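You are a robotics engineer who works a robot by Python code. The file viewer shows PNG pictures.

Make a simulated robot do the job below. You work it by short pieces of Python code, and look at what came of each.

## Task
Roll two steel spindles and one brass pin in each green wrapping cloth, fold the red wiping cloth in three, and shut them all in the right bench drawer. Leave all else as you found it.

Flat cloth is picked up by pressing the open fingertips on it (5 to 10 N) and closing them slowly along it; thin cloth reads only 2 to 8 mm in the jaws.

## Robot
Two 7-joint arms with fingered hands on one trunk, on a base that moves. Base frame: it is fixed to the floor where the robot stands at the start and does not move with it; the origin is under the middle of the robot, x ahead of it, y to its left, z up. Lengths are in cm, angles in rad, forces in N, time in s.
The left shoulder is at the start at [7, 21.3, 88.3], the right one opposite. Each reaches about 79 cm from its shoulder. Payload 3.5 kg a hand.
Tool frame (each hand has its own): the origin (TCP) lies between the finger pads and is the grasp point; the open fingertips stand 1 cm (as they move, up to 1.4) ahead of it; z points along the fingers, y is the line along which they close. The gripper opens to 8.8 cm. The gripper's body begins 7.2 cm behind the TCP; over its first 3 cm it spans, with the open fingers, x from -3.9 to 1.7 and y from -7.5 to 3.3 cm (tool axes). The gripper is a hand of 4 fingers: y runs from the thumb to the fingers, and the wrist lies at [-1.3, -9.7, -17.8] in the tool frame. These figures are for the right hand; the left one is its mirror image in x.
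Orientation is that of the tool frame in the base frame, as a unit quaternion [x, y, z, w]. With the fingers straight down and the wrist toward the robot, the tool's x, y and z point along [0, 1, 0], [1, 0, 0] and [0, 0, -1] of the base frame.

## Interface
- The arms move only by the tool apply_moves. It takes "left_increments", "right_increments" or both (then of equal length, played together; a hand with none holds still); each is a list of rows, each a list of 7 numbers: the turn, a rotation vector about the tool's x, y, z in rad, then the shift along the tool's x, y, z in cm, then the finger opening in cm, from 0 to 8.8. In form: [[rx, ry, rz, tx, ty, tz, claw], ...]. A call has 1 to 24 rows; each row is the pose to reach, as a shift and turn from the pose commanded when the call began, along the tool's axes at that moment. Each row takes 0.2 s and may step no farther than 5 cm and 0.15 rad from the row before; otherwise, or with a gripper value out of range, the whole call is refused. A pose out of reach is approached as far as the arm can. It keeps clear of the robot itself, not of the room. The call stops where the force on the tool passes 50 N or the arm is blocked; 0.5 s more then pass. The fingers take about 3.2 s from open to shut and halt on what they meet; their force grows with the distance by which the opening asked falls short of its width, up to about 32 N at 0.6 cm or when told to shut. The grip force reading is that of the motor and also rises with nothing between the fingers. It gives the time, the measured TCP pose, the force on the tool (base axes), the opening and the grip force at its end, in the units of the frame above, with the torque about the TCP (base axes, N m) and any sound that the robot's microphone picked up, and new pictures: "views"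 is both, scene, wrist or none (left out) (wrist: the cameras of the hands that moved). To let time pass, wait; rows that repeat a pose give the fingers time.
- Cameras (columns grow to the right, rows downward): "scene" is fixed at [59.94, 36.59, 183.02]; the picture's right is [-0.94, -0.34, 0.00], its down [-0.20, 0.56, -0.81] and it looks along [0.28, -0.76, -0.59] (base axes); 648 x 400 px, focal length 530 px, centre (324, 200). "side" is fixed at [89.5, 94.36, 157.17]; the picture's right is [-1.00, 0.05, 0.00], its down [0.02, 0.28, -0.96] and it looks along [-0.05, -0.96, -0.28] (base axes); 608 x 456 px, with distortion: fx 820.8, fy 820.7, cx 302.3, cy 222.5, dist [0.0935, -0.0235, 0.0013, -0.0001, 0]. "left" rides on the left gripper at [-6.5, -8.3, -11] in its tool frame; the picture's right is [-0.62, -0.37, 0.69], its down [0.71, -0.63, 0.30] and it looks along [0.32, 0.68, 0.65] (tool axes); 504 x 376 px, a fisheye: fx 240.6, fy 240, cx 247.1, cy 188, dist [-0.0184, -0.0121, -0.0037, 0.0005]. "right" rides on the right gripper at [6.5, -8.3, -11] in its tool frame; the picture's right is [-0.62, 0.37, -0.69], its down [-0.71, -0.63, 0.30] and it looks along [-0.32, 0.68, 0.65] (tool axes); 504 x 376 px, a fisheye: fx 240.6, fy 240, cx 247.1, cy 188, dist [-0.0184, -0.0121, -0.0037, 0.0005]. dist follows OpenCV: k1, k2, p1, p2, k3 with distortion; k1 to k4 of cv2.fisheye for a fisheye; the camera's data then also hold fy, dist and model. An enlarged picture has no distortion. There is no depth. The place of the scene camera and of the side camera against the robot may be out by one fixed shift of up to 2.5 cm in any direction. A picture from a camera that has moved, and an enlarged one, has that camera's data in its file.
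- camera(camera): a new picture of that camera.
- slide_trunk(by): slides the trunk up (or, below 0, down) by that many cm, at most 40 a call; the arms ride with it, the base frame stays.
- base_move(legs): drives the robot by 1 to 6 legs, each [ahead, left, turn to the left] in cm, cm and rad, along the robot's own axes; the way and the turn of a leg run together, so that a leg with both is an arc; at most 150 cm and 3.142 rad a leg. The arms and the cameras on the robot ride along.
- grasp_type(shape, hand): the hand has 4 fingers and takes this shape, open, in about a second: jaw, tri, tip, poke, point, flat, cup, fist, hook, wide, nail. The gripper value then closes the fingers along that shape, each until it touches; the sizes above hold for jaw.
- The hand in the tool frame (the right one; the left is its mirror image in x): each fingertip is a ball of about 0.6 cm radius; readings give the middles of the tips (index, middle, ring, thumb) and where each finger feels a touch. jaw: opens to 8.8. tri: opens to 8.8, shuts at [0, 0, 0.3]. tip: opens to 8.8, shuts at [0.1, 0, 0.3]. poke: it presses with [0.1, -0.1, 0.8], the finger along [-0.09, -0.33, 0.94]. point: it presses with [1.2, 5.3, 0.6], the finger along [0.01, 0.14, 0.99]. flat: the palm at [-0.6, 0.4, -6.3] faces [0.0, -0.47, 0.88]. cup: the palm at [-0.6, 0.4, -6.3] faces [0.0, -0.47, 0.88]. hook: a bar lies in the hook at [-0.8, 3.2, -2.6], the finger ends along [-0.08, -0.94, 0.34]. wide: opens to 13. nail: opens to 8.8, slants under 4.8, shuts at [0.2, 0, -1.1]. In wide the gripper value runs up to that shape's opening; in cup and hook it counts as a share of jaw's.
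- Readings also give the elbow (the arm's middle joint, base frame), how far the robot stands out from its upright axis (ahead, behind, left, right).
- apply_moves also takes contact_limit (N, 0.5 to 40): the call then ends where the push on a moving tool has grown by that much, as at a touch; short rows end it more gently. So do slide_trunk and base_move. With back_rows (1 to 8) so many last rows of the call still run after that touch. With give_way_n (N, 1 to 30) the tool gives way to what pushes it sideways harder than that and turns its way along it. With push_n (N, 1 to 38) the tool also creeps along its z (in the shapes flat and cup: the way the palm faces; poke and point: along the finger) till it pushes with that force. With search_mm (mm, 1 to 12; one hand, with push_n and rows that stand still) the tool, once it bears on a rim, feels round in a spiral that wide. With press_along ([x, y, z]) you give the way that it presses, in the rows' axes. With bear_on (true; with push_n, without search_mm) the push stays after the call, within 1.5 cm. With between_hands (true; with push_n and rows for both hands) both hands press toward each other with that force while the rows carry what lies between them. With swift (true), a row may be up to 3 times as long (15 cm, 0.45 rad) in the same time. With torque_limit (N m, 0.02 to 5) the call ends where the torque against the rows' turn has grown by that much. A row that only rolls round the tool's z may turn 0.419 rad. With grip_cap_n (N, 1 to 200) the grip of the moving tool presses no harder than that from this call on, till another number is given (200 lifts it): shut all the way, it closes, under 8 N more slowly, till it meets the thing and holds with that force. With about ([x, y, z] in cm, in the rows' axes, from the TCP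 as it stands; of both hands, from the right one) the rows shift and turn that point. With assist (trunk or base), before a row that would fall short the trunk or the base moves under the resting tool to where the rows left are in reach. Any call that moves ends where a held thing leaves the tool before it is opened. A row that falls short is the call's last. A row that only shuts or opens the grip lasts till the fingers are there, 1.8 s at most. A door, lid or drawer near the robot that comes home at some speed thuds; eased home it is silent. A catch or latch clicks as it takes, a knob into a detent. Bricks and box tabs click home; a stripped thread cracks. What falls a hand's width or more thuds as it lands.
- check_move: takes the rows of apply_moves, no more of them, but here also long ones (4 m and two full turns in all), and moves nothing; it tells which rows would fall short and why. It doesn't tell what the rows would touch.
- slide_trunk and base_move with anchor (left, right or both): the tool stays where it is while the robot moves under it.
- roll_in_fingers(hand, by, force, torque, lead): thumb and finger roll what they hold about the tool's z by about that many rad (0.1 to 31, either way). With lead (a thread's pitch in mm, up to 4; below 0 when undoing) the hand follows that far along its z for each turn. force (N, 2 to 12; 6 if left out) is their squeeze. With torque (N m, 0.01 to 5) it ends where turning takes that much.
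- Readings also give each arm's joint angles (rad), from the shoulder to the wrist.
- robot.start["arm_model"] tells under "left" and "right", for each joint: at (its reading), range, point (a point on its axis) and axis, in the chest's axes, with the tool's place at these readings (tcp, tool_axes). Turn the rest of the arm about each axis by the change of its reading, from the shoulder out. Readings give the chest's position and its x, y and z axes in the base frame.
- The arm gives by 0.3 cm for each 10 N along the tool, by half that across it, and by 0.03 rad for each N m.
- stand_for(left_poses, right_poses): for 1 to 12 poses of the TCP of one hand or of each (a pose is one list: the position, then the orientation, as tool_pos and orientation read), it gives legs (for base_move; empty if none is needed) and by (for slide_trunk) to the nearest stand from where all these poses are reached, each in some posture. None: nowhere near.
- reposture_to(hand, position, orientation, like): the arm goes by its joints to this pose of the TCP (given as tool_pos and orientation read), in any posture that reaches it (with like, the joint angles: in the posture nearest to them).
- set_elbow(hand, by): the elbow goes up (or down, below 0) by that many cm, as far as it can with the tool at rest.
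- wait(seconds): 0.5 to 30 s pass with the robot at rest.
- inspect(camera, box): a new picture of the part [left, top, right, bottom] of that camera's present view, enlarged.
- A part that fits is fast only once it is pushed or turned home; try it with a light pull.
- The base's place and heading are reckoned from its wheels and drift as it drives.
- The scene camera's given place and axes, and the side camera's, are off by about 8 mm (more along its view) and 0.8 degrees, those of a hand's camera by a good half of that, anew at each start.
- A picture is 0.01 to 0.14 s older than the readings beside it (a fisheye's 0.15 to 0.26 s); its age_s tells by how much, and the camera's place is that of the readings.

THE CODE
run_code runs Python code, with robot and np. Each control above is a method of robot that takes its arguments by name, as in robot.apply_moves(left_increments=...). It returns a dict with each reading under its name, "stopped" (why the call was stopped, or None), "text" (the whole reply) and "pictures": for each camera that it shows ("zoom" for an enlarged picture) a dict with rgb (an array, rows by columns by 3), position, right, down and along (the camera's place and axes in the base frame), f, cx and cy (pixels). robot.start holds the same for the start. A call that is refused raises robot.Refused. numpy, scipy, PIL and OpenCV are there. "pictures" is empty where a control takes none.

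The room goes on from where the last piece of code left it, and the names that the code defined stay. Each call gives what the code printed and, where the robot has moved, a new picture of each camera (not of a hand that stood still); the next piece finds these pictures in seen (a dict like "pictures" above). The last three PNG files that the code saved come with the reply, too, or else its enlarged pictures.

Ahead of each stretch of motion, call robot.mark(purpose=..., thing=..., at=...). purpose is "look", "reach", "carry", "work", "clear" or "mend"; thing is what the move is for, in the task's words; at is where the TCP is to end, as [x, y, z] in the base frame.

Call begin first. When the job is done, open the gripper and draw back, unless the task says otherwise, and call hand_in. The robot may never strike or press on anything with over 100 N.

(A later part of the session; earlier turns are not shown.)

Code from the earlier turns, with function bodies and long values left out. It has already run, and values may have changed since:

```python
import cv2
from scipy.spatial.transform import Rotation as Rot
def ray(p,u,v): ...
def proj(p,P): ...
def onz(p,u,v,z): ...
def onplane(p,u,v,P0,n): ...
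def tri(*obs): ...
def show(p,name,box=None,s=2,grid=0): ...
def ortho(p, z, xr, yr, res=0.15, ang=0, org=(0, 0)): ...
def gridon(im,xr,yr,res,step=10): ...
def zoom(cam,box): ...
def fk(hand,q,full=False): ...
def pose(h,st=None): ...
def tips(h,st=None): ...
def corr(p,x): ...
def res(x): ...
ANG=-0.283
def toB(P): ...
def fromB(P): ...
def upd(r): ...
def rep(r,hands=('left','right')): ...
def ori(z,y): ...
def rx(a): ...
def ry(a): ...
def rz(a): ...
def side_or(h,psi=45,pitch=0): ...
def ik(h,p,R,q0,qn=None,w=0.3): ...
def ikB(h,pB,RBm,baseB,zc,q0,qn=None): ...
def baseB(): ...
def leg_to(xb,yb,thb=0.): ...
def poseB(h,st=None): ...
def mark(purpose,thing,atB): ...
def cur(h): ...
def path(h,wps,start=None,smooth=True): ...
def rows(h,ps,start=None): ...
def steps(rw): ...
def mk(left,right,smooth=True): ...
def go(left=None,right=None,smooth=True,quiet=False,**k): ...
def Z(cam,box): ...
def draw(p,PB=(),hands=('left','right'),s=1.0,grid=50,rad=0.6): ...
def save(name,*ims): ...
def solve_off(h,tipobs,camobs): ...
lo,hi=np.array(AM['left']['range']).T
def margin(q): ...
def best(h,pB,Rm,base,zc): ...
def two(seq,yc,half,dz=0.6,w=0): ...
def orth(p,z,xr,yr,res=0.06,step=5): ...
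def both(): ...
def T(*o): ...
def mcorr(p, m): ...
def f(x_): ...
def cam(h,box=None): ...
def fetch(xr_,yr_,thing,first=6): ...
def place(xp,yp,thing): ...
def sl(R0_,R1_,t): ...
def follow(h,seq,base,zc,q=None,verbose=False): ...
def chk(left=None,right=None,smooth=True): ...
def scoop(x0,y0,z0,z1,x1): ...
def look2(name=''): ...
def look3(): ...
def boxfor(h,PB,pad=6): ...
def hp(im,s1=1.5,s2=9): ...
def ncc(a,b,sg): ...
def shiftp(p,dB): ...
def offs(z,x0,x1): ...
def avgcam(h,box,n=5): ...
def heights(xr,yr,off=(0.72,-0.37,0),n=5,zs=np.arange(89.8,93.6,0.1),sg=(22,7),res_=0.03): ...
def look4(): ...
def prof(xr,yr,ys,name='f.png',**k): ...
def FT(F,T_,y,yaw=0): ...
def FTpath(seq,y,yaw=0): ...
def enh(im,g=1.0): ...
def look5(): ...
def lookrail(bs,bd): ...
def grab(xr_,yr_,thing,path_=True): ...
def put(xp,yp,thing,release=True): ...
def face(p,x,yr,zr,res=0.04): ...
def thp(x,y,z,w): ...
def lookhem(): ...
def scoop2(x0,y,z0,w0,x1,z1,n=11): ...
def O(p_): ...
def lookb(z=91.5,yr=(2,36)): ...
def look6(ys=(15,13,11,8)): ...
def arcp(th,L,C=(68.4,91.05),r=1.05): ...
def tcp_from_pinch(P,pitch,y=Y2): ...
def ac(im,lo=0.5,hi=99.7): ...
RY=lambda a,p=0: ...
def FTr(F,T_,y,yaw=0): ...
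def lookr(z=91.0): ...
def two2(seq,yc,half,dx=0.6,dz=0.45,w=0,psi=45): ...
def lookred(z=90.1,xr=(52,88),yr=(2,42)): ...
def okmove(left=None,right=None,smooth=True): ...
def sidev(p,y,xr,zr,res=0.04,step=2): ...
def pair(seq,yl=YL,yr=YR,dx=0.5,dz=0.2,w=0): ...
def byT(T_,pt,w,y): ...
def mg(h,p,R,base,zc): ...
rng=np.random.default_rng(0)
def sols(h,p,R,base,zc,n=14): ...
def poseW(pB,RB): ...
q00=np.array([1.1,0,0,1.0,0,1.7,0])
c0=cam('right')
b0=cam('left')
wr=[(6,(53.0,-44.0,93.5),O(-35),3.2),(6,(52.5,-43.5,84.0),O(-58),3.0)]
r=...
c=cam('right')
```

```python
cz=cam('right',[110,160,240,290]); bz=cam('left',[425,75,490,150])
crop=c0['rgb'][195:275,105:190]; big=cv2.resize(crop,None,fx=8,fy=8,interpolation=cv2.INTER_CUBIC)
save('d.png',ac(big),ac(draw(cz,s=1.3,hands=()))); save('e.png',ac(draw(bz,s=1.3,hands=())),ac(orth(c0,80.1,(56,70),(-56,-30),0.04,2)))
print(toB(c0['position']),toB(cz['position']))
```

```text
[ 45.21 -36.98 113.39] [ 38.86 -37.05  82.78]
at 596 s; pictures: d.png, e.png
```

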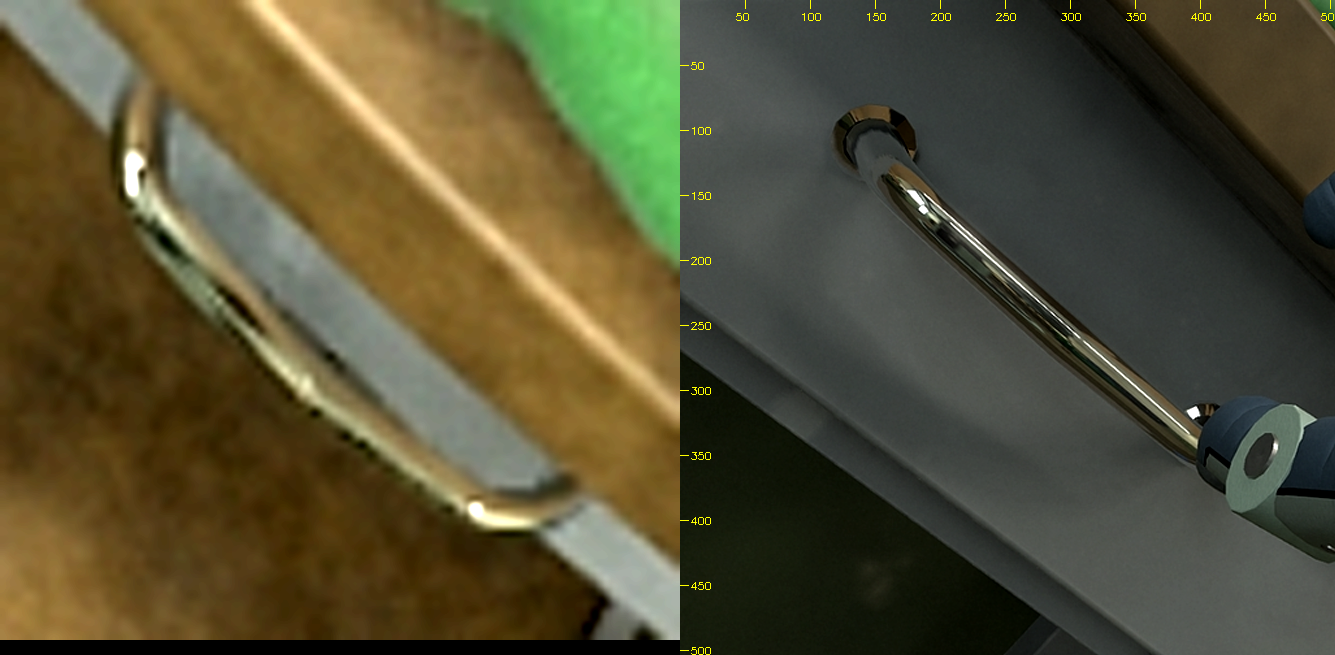

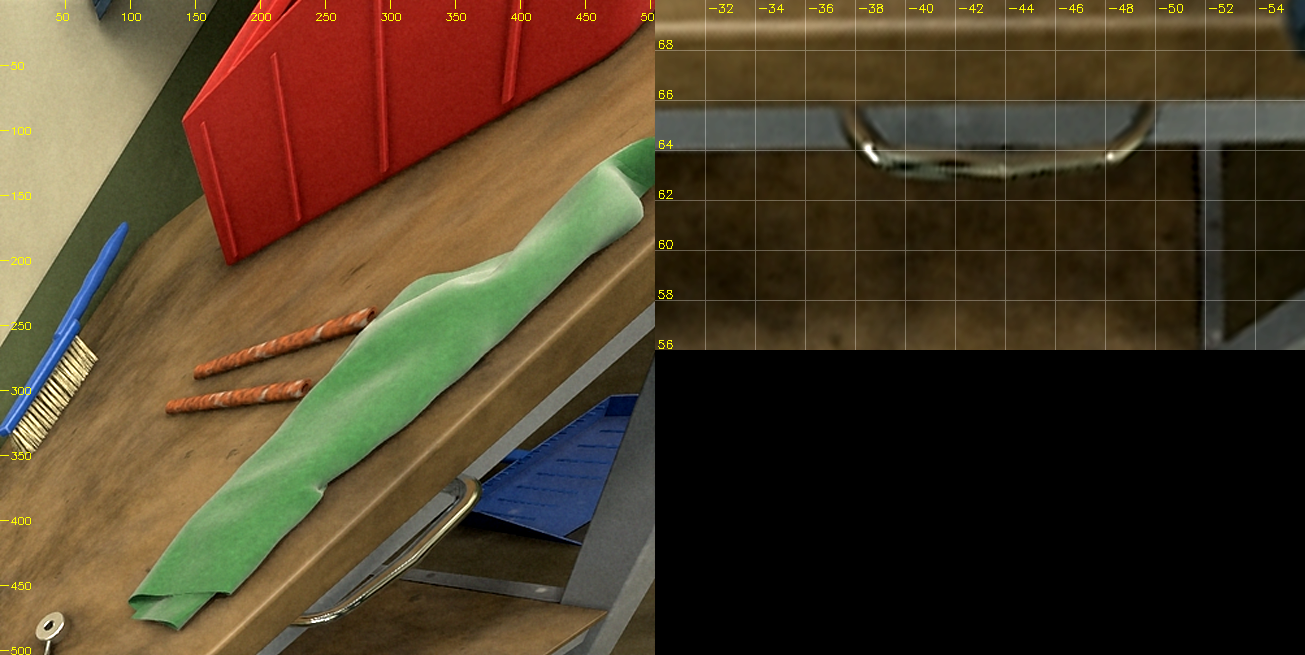

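```python
BAR=np.array([63.4,-43.0,80.0]); Rh=O(-63); tg=BAR+1.0*Rh[:,2]
wr=[(3,(58.0,-43.0,81.6),O(-60),3.4),(2,tg-2.4*Rh[:,2]-[0,0,0.5],Rh,3.4)]
mark('reach','right bench drawer',tg)
if okmove(None,wr+[(3,tg,Rh,3.4)]):
    r=go(None,wr)
    cz2=cam('right',[110,140,330,360]); cc=cam('right')
    save('d.png',ac(draw(cz2,[BAR,BAR+[0,5.5,0]],s=1.4,hands=())),face(cc,63.4,(-52,-32),(74,88),0.035))
    print([np.round(toB(t),2) for t in tips('right')])
```

```text
t 597.4 stopped: None
right B [ 62.19 -42.94  80.09] z [ 0.89  0.   -0.46] y [0.46 0.   0.89] F [-0.05 -1.26 -0.6 ] w 3.4 gf 0.1 q [ 1.06 -0.07  0.1   0.9   0.21  1.59  0.09]
[array([ 63.58, -42.49,  82.04]), array([ 63.5 , -43.86,  82.02]), array([ 63.22, -45.23,  82.08]), array([ 61.36, -43.02,  77.92])]
at 597 s; pictures: scene, right, side, d.png
```

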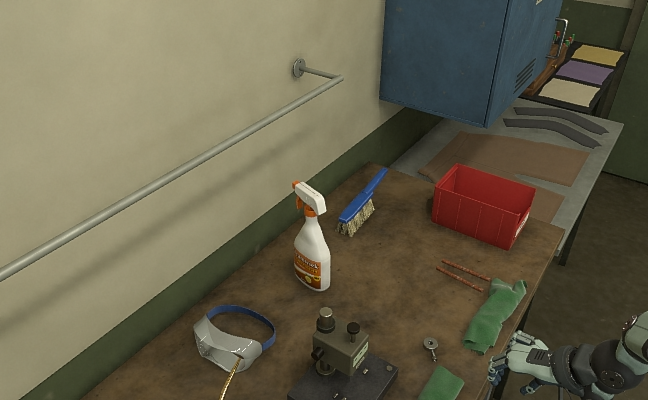

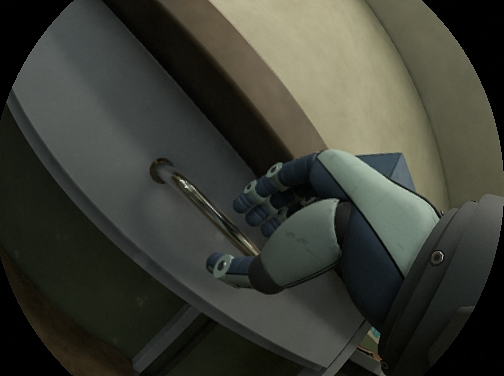

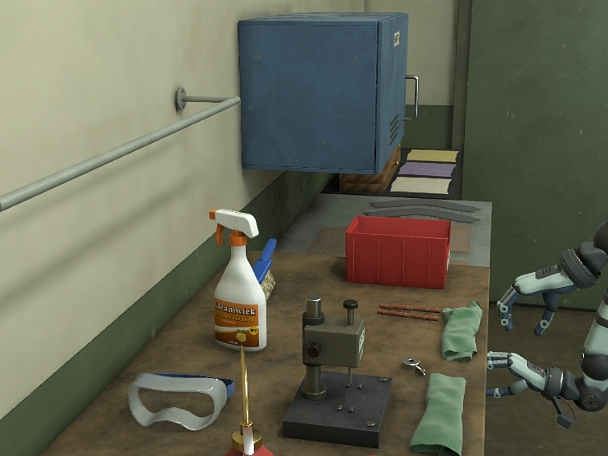

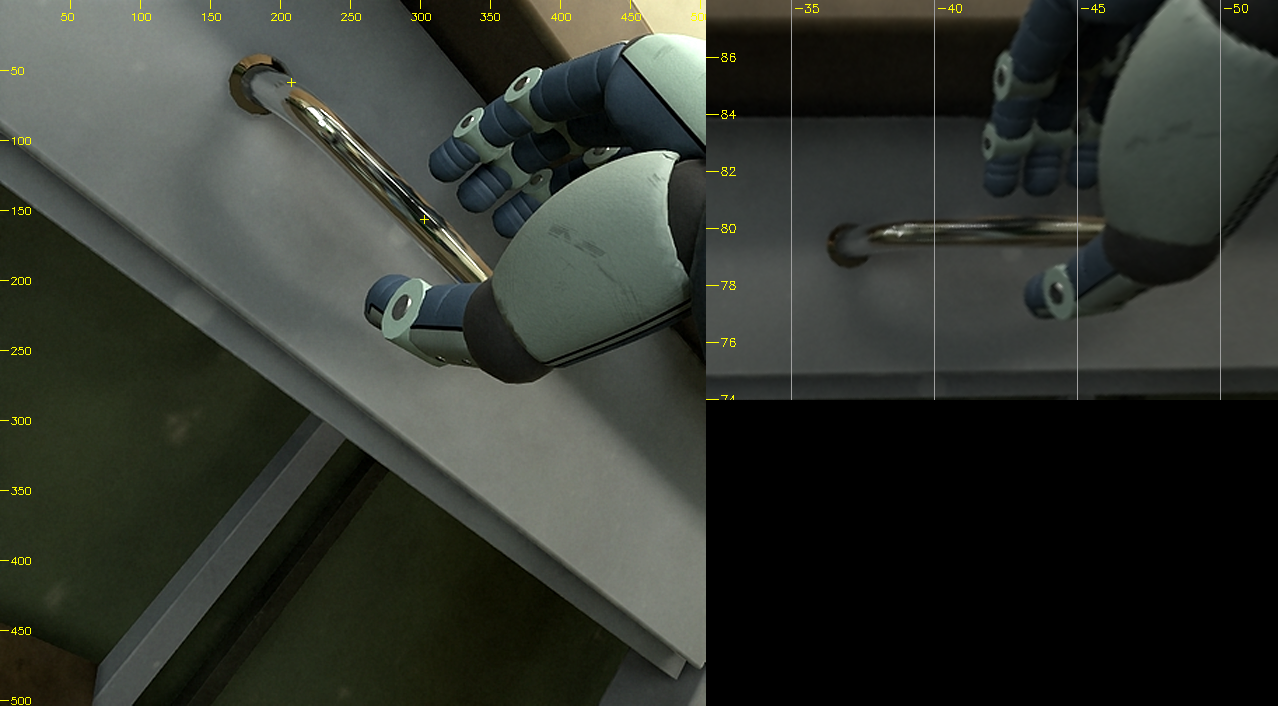

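```python
r=go(None,[(3,tg,Rh,3.2)],contact_limit=4)
if r['stopped'] is None:
    r=upd(robot.apply_moves(right_increments=[[0,0,0,0,0,0,0]]*2,grip_cap_n=20)); rep(r,['right'])
cz2=cam('right',[140,140,330,330]); d_=Z('side',[460,330,580,430])
save('d.png',ac(draw(cz2,s=1.4,hands=())),ac(draw(d_,s=1.1,hands=())))
print([np.round(toB(t),2) for t in tips('right')])
```

```text
t 598.9 stopped: None
right B [ 64.3  -43.02  79.55] z [ 0.89 -0.   -0.45] y [ 0.45 -0.    0.89] F [-0.03 -1.68 -0.4 ] w 3.33 gf 0.1 q [ 0.99 -0.08  0.07  0.7   0.18  1.47  0.08]
t 601.0 stopped: None
right B [ 64.45 -43.08  79.55] z [ 0.89 -0.   -0.45] y [ 0.45 -0.01  0.89] F [ 3.93 -2.4   0.  ] w 0.0 gf 20.2 q [ 0.98 -0.08  0.07  0.7   0.18  1.47  0.07]
right_touch [[0.67, 0.65, -0.87], None, [-2.4, 0.61, -0.54], [0.12, -0.39, -0.5]]
[array([ 65.01, -42.5 ,  79.81]), array([ 64.62, -44.01,  79.47]), array([ 64.84, -45.41,  80.16]), array([ 64.42, -42.95,  79.28])]
at 601 s; pictures: scene, right, side, d.png
```

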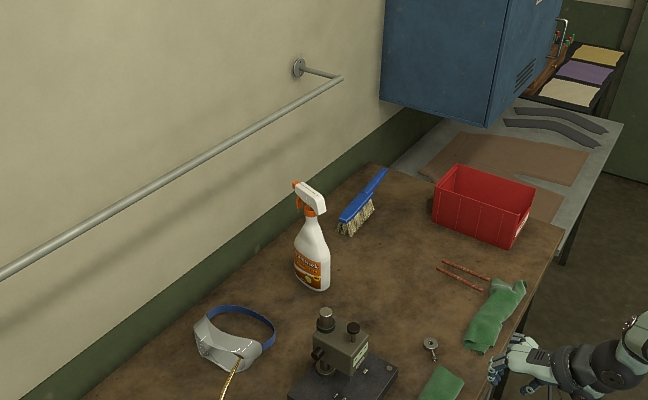

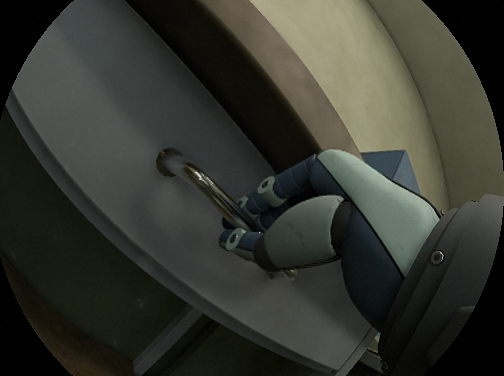

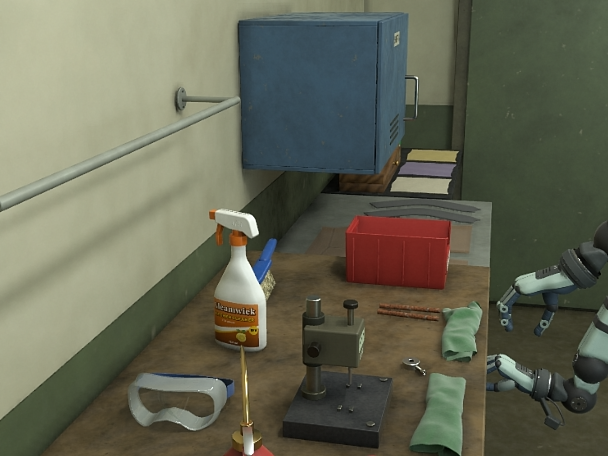

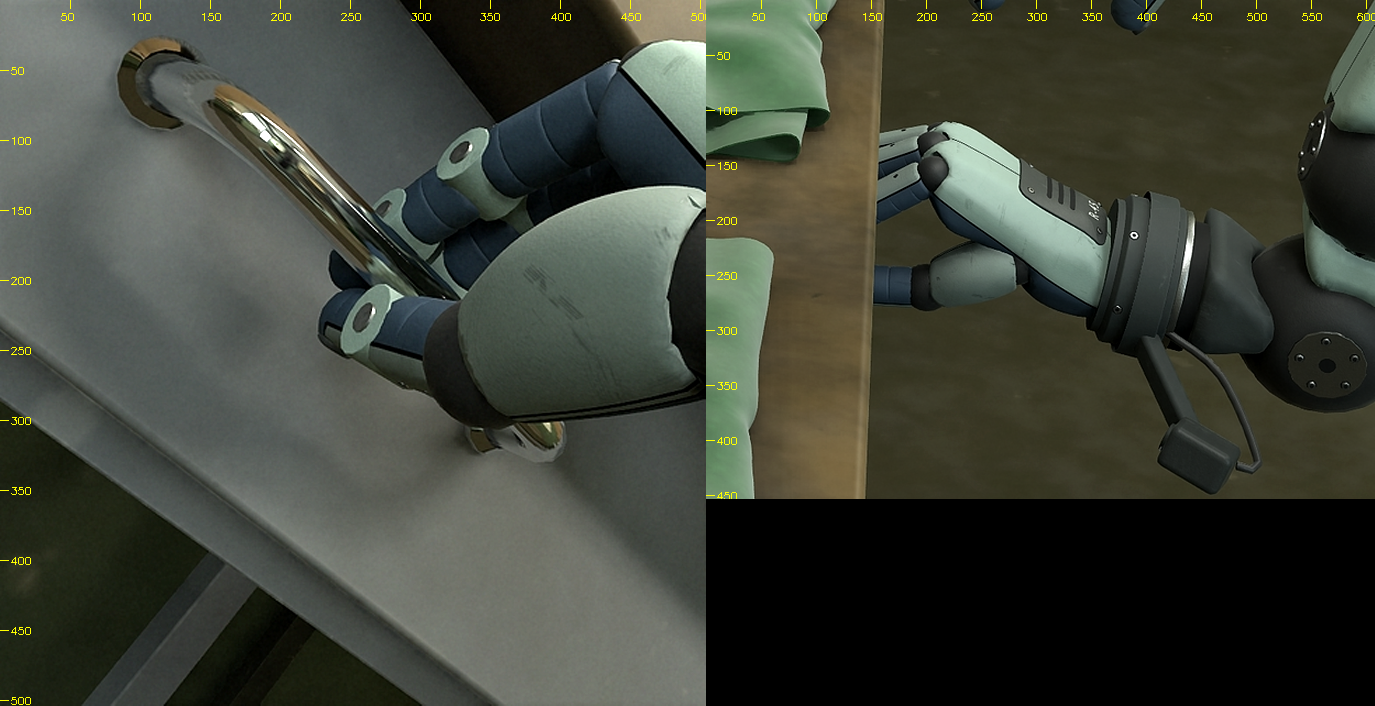

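```python
def barpose(x_,pt,y_=-43.05,z_=80.0,w=0):
    R=O(pt); return np.array([x_,y_,z_])+1.05*R[:,2],R,w
mark('work','right bench drawer',barpose(35,-20)[0])
r=go(None,[(3,)+barpose(62.2,-63),(5,)+barpose(56.0,-60)],smooth=False)
print([np.round(toB(t),2) for t in tips('right')], r['text'][-300:])
b=cam('left'); c=cam('right'); save('d.png',draw(b,s=1.4,hands=()),draw(c,s=1.4,hands=()))
```

```text
t 603.1 stopped: None
right B [ 56.81 -43.23  79.37] z [ 0.87  0.   -0.5 ] y [0.5  0.01 0.87] F [ 2.28 -3.92 -2.2 ] w 0.0 gf 20.1 q [ 1.11 -0.04  0.14  1.16  0.23  1.76  0.08]
right_touch [[0.56, 0.69, -0.99], [-1.02, 0.56, -0.92], [-2.45, 0.53, -0.62], [-0.04, -0.3, -0.62]]
['right_touch: [[0.56, 0.69, -0.99], [-1.02, 0.56, -0.92], [-2.45, 0.53, -0.62], [-0.04, -0.3, -0.62]]']
[array([ 57.41, -42.68,  79.48]), array([ 56.88, -44.1 ,  79.12]), array([ 57.05, -45.47,  79.88]), array([ 56.78, -43.29,  79.08])] a turn about the tool's z of: [2.793, -1.047]
trunk travel left (down, up): [-81.4, 2.6]
robot x, y, heading: [-4.81, -27.25, -0.281]
stands out: [57.0, 26.0, 36.0, 27.0]
chest position: [-4.38, -27.5, 125.01]
chest axes: [[0.9608, -0.2773, -0.0038], [0.2773, 0.9608, 0.0007], [0.0035, -0.0017, 1.0]]
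at 603 s; pictures: scene, right, side, d.png
```

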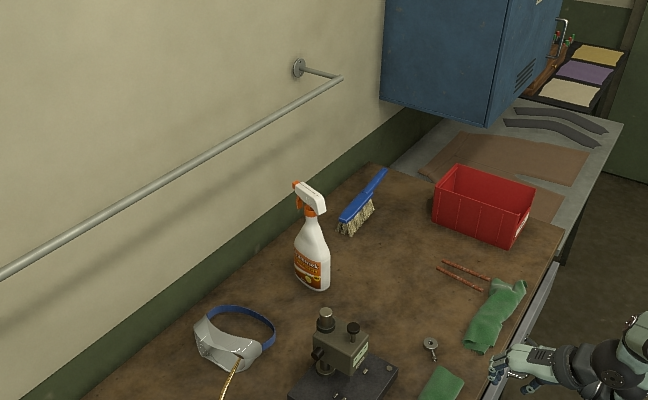

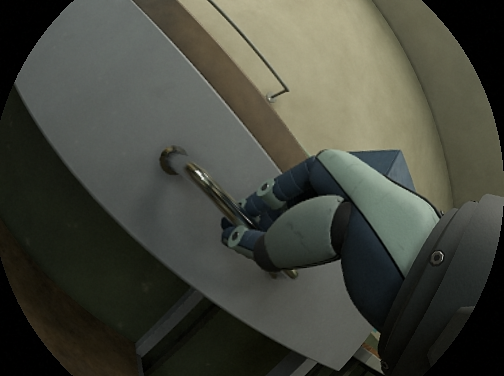

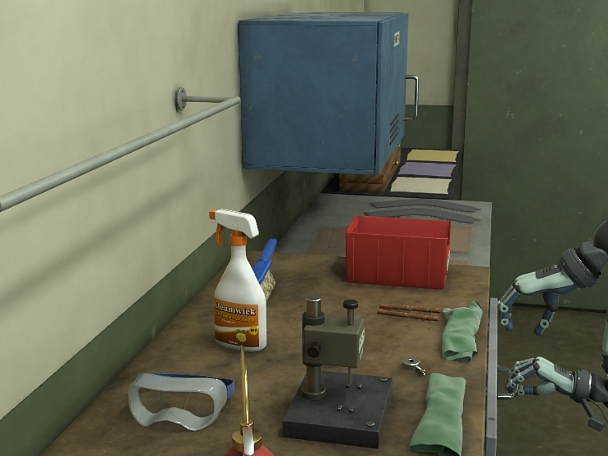

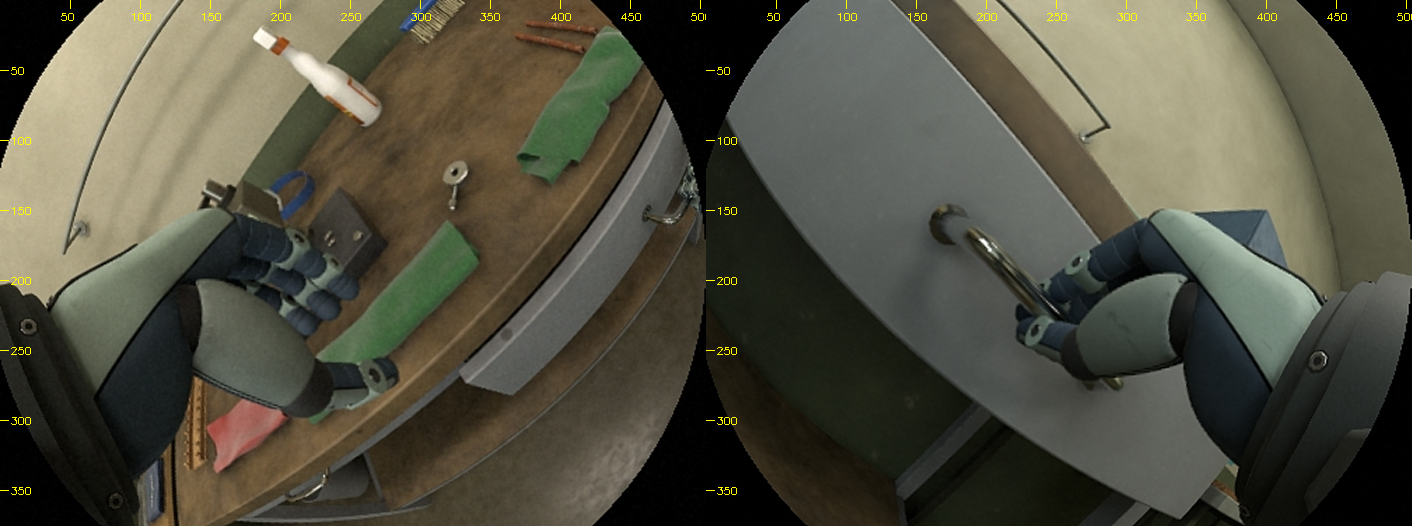

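```python
r=go(None,[(5,)+barpose(50.0,-50,-43.35,79.9),(5,)+barpose(44.0,-38,-43.45,79.9)],smooth=False,grip_cap_n=12)
print([np.round(toB(t),2) for t in tips('right')])
b=cam('left'); c=cam('right'); save('d.png',draw(b,s=1.4,hands=()),draw(c,s=1.4,hands=()))
d_=Z('side',[450,280,608,440]); save('e.png',ac(draw(d_,s=1.2,hands=())))
```

```text
t 605.5 stopped: None
right B [ 44.66 -43.43  78.98] z [ 0.62 -0.   -0.79] y [ 0.79 -0.01  0.62] F [ 3.43 -4.63 -5.3 ] w 0.0 gf 11.8 q [1.27 0.07 0.25 1.79 0.26 1.83 0.01]
right_touch [[0.63, 0.54, -1.03], None, [-2.47, 0.37, -0.67], [-0.01, -0.39, -0.62]]
['right_touch: [[0.63, 0.54, -1.03], -, [-2.47, 0.37, -0.67], [-0.01, -0.39, -0.62]]']
[array([ 45.01, -42.94,  78.88]), array([ 44.62, -44.3 ,  78.72]), array([ 45.04, -45.68,  79.37]), array([ 44.41, -43.46,  78.51])]
at 605 s; pictures: scene, right, side, d.png, e.png
```

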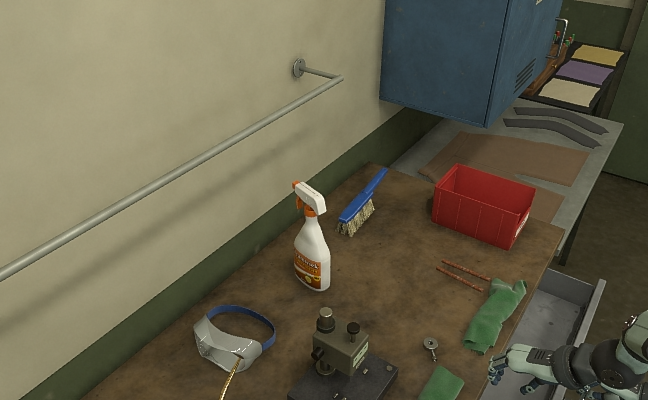

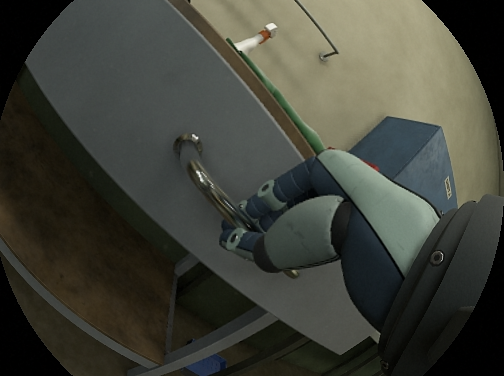

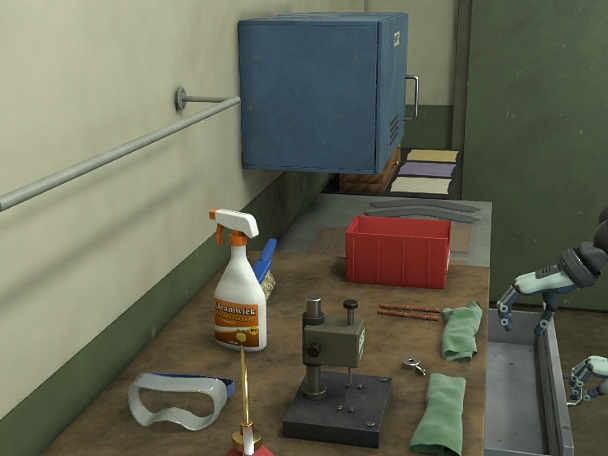

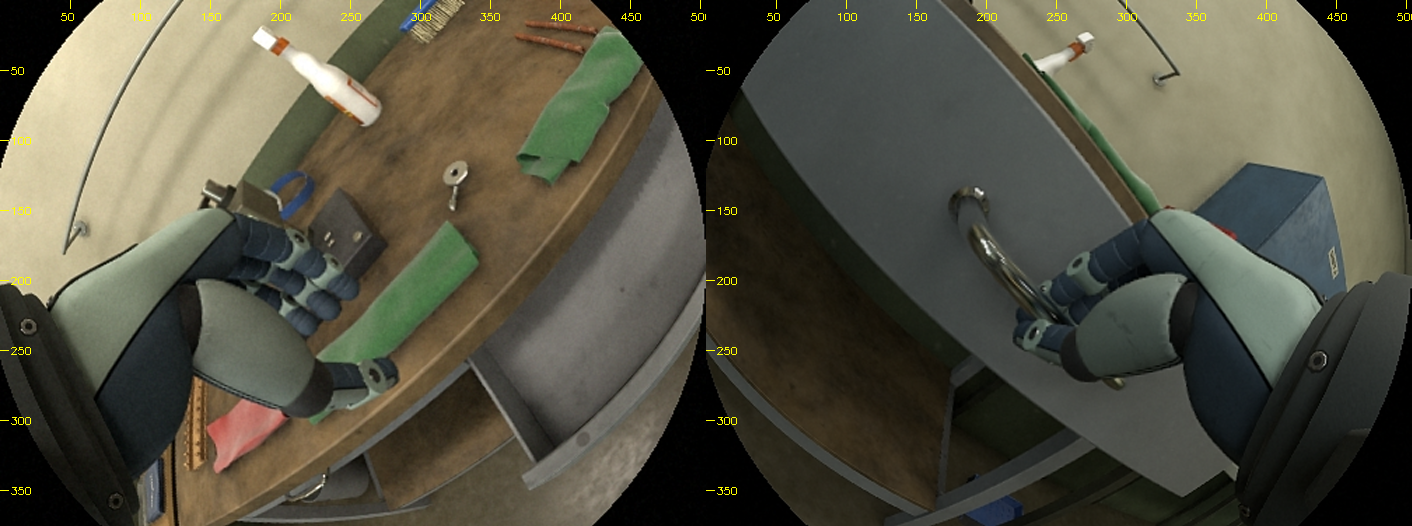

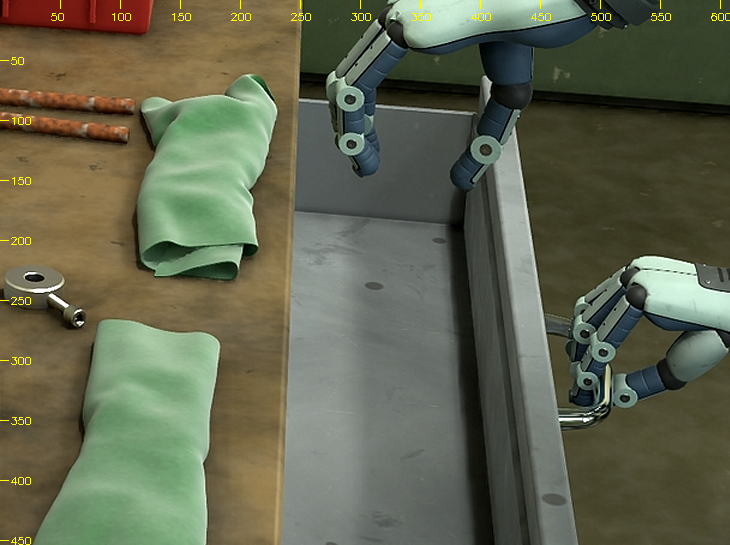

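```python
W=[(4,)+barpose(38.5,-28,-43.75,79.7),(4,)+barpose(33.2,-19,-43.9,79.7)]
if okmove(None,W,False):
    r=go(None,W,smooth=False,contact_limit=14)
    print([np.round(toB(t),2) for t in tips('right')])
b=cam('left'); c=cam('right'); save('d.png',draw(b,s=1.4,hands=()),draw(c,s=1.4,hands=()))
d_=Z('side',[450,280,608,456]); s_=Z('scene',[490,250,648,400]); save('e.png',ac(draw(d_,s=1.15,hands=())),ac(draw(s_,s=1.1,hands=())))
```

```text
t 610.4 stopped: None
right B [ 33.55 -43.78  78.63] z [ 0.32  0.   -0.95] y [0.95 0.   0.32] F [ 4.12 -0.57 -7.1 ] w 0.0 gf 12.1 q [ 1.27  0.14  0.27  2.12  0.25  1.8  -0.06]
right_touch [[0.68, 0.51, -1.04], None, None, [0.16, -0.43, -0.64]]
['right_touch: [[0.68, 0.51, -1.04], -, -, [0.16, -0.43, -0.64]]']
[array([ 34.12, -43.18,  78.42]), array([ 33.43, -44.65,  78.4 ]), array([ 33.94, -45.98,  78.82]), array([ 33.24, -43.58,  78.24])]
at 610 s; pictures: scene, right, side, d.png, e.png
```

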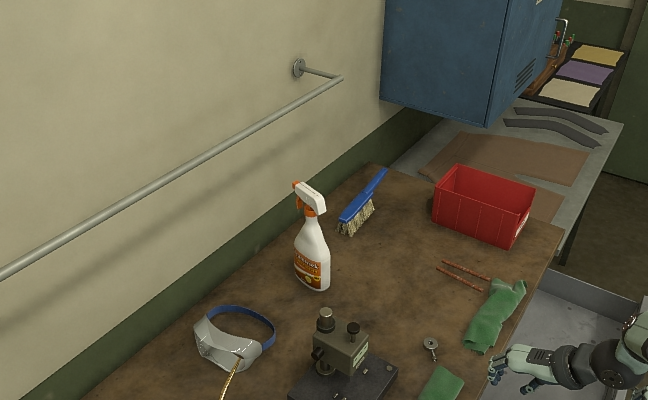

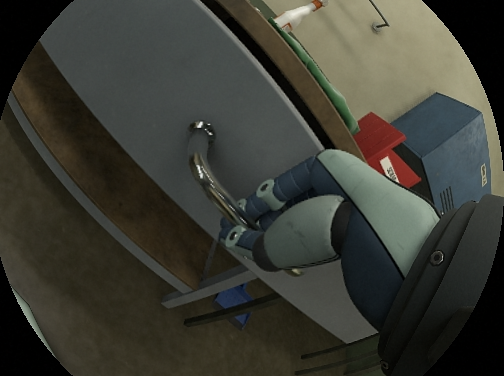

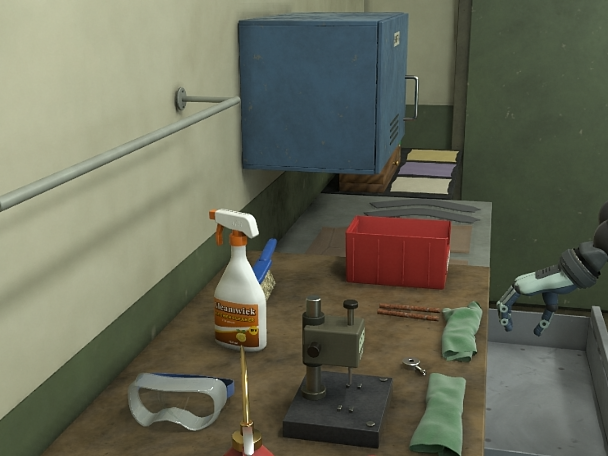

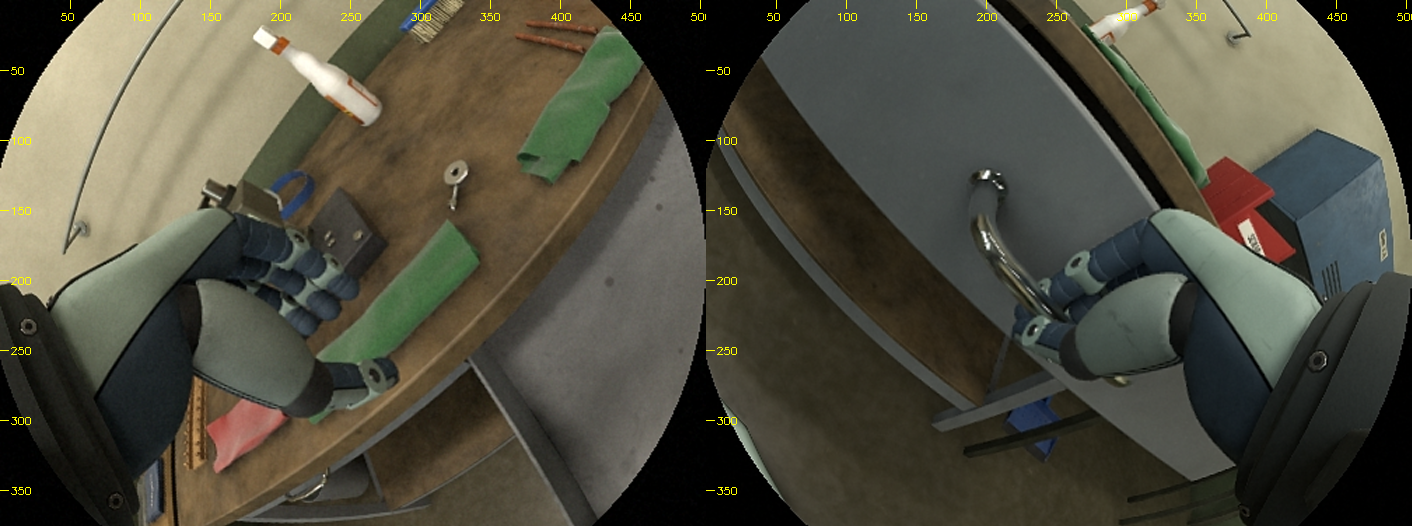

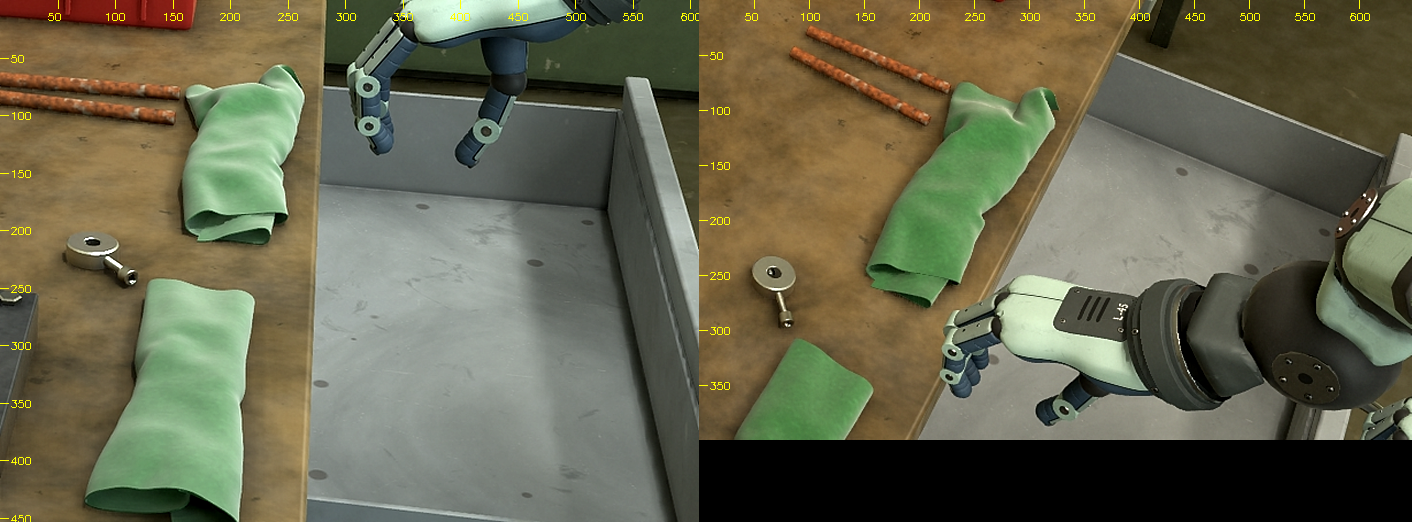

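```python
f1=lambda x,y:(d_,x/1.15,y/1.15); f2=lambda x,y:(s_,(x-699)/1.1,y/1.1)
print('dots',T(f1(535,263),f2(1251,270)),T(f1(587,222),f2(1325,232)),T(f1(422,207),f2(1182,172)))
print('top corner',T(f1(618,110),f2(1386,158)))
p0,R0,_=cur('right')
wr=[(3,p0+[0,0,-0.1],R0,2.4),(1,None,None,2.4),(3,p0-3.2*R0[:,2]+[-0.2,0,0.3],O(-17),2.4),(4,(33.0,-43.5,91.0),O(-10),4.0),(7,(52,-43,99.5),O(-4),7.5),(5,(66.8,-42.5,98.0),O(0),7.8)]
wl=[(13,None,None,None),(10,(65.5,-10.0,100.0),O(0),7.8)]
mark('clear','right bench drawer',(33,-43.5,91))
if okmove(wl,wr):
    r=go(wl,wr)
    b=cam('left'); c=cam('right'); save('d.png',draw(b,s=1.4,hands=()),draw(c,s=1.4,hands=()))
    save('e.png',orth(b,91.0,(56,80),(-26,10),0.055),orth(c,91.3,(56,80),(-60,-24),0.055))
    d_=Z('side',[450,280,608,456]); save('f.png',ac(draw(d_,s=1.15,hands=())))
```

```text
dots (array([ 44.34, -64.58,  74.34]), [0.02, 0.02]) (array([ 39.95, -73.21,  74.24]), [0.02, 0.02]) (array([ 52.56, -73.05,  74.26]), [0.02, 0.02])
top corner (array([ 38.12, -75.78,  82.86]), [0.03, 0.03])
['right hand would fall short: row 10, 11, 12, 13, 14, 15, 16, 17, 18, 19, 20, 21, 22, 23 (row 10: joint 4 at its end (1 is at the shoulder); short by 1.1 cm and 0.017 rad; another posture of the arm reaches the last pose; with assist the robot looks for a place from which the rows are in reach)']
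at 610 s; pictures: scene, side
```

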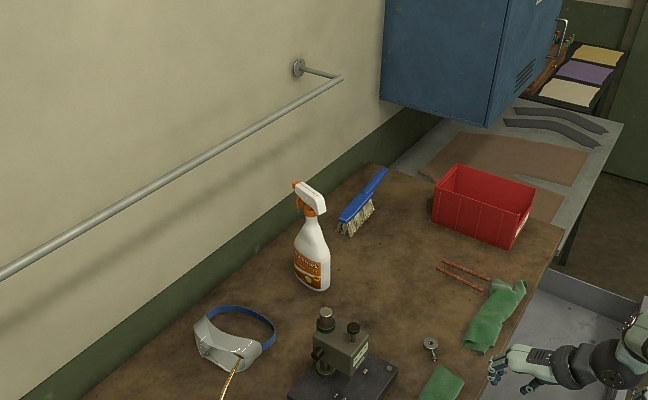

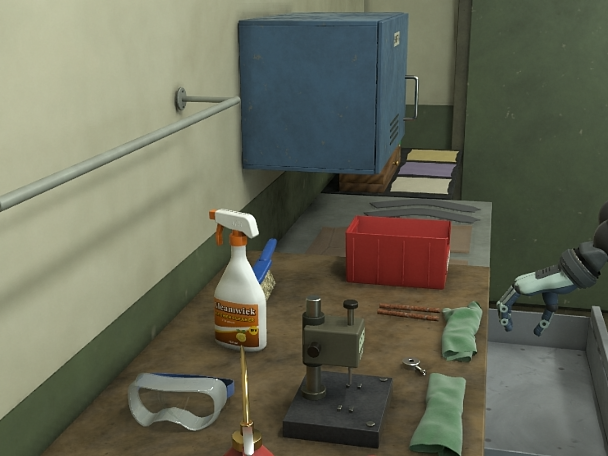

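```python
wr=[(3,p0+[0,0,-0.1],R0,2.4),(1,None,None,2.4),(2,p0-3.0*R0[:,2]+[-0.2,0,0.2],O(-14),2.4),(2,(32.3,-41.5,85.3),O(0),2.4),(2,(34.0,-40.5,88.3),O(13),2.6),(3,(43,-41.5,92.0),O(10),5),(4,(55,-42.5,97.5),O(3),7.5),(4,(66.8,-42.5,98.0),O(0),7.8)]
wl=[(11,None,None,None),(10,(65.5,-10.0,100.0),O(0),7.8)]
print(steps(mk(wl,wr)['right_increments']))
mark('clear','right bench drawer',(66.8,-42.5,98))
if okmove(wl,wr):
    r=go(wl,wr)
    b=cam('left'); c=cam('right'); save('d.png',draw(b,s=1.4,hands=()),draw(c,s=1.4,hands=()))
    save('e.png',orth(b,91.0,(56,80),(-26,10),0.055),orth(c,91.3,(56,80),(-60,-24),0.055))
    d_=Z('side',[450,280,608,456]); save('f.png',ac(draw(d_,s=1.15,hands=())))
```

```text
(np.float64(3.62), np.float64(0.122))
['right hand would fall short: row 15, 16, 17, 18, 19, 20, 21 (row 15: joint 3, 7 at its end (1 is at the shoulder); short by 3.4 cm and 0.035 rad; another posture of the arm reaches the last pose; with assist the robot looks for a place from which the rows are in reach)']
at 610 s; pictures: scene, side
```

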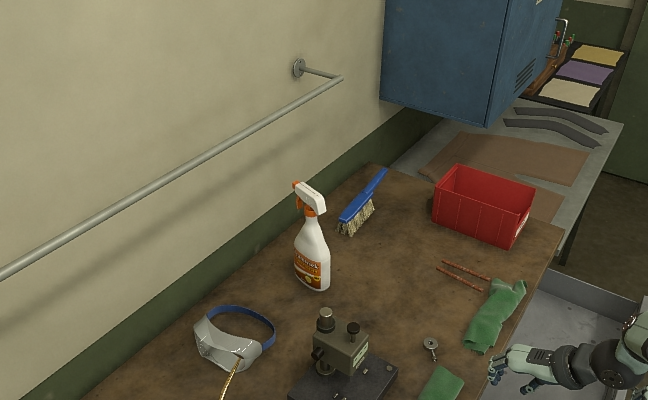

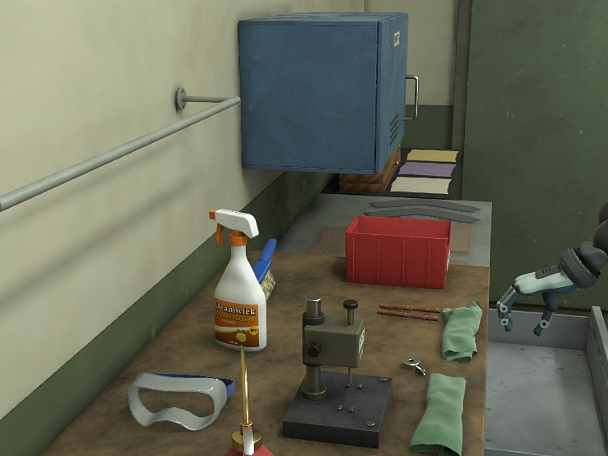

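```python
def cand(y1,y2,pa,pb,pc,zb=87.8,yaw=0):
    return [(3,p0+[0,0,-0.1],R0,2.4),(1,None,None,2.4),(2,p0-3.0*R0[:,2]+[-0.2,0,0.2],O(-14),2.4),(2,(32.6,y1,85.0),RY(yaw/2,pa),2.4),(2,(34.5,y2,zb),RY(yaw,pb),2.6),(3,(44,y2,89.5),RY(yaw,pc),5),(4,(55,-42.5,96.5),O(0),7.5),(4,(66.8,-42.5,98.0),O(0),7.8)]
C={}
for y1,y2 in((-43.8,-44),(-46,-48),(-42,-41)):
    for pa,pb,pc in((-6,3,3),(-2,10,8),(-10,-4,-4)):
        W=cand(y1,y2,pa,pb,pc); t=robot.check_move(**mk(None,W))['text'].split('\n')[0]; C[(y1,pa)]=W; print(y1,y2,pa,pb,pc,t[:150])
```

```text
-43.8 -44 -6 3 3 right hand would fall short: row 10, 13, 14, 15, 16, 17, 18, 19, 20, 21 (row 10: joint 4 at its end (1 is at the shoulder); short by 1.3 cm and 0.052 
-43.8 -44 -2 10 8 right hand would fall short: row 9, 10, 12, 13, 14, 15, 16, 17, 18, 19, 20, 21 (row 9: joint 4 at its end (1 is at the shoulder); short by 0.6 cm and 
-43.8 -44 -10 -4 -4 right hand would fall short: row 14, 15, 16, 17, 18, 19, 20, 21 (row 14: joint 3, 7 at its end (1 is at the shoulder); short by 1.1 cm and 0.017 rad; 
-46 -48 -6 3 3 every row is in reach
-46 -48 -2 10 8 every row is in reach
-46 -48 -10 -4 -4 right hand would fall short: row 12 (row 12: the arm would meet the robot's body; short by 3.6 cm and 0.0 rad; another posture of the arm reaches the 
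-42 -41 -6 3 3 right hand would fall short: row 15, 16, 17, 18, 19, 20, 21 (row 15: joint 3, 7 at its end (1 is at the shoulder); short by 1.1 cm and 0.0 rad; anothe
-42 -41 -2 10 8 right hand would fall short: row 15, 16, 17, 18, 19, 20, 21 (row 15: joint 3, 7 at its end (1 is at the shoulder); short by 2.4 cm and 0.017 rad; anot
-42 -41 -10 -4 -4 right hand would fall short: row 16, 17, 18, 19, 20, 21 (row 16: joint 3, 7 at its end (1 is at the shoulder); short by 2.4 cm and 0.017 rad; another
at 610 s; pictures: scene, side
```

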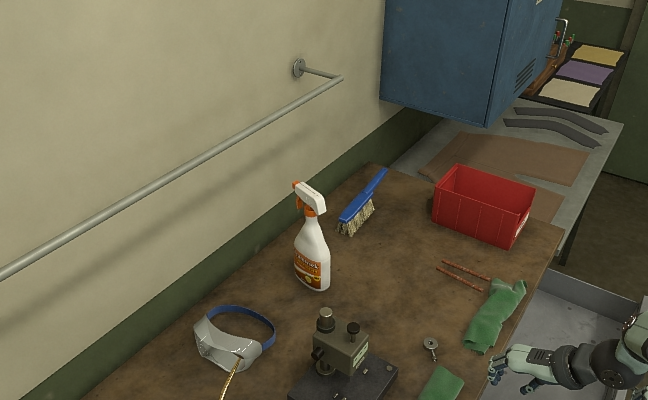

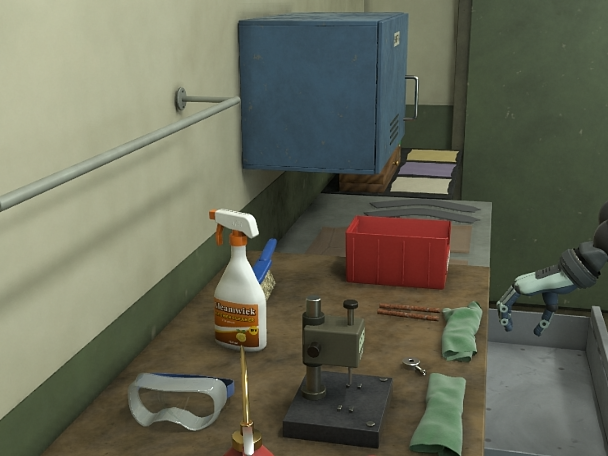

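```python
wr=cand(-47,-51,-6,3,3,88.0)
if not okmove(wl,wr): wr=C[(-46,-6)]
mark('reach','green wrapping cloth',(66.8,-42.5,98))
if okmove(wl,wr):
    r=go(wl,wr)
    b=cam('left'); c=cam('right'); save('d.png',draw(b,s=1.4,hands=()),draw(c,s=1.4,hands=()))
    save('e.png',orth(b,91.0,(56,80),(-26,10),0.055),orth(c,91.3,(56,80),(-60,-24),0.055))
    d_=Z('side',[450,280,608,456]); save('f.png',ac(draw(d_,s=1.15,hands=())))
```

```text
['right hand would fall short: row 10, 11, 12, 13, 14, 15, 16, 17, 18, 19, 20, 21 (row 10: joint 4 at its end (1 is at the shoulder); short by 2.1 cm and 0.07 rad; another posture of the arm reaches the last pose; with assist the robot looks for a place from which the rows are in reach)']
t 618.2 stopped: None
left B [65.63 -9.95 99.98] z [ 0.  0. -1.] y [ 1. -0.  0.] F [0.68 0.51 0.2 ] w 8.02 gf 0.1 q [ 2.05  0.35  0.63  1.52  0.56  0.12 -0.39]
right B [ 66.71 -42.38  98.32] z [ 0. -0. -1.] y [1. 0. 0.] F [-0.1  -1.07 -1.1 ] w 7.58 gf 0.0 q [ 2.09  0.07  0.32  1.46  0.3   0.03 -0.11]
at 618 s; pictures: scene, right, left, side, d.png, e.png, f.png
```

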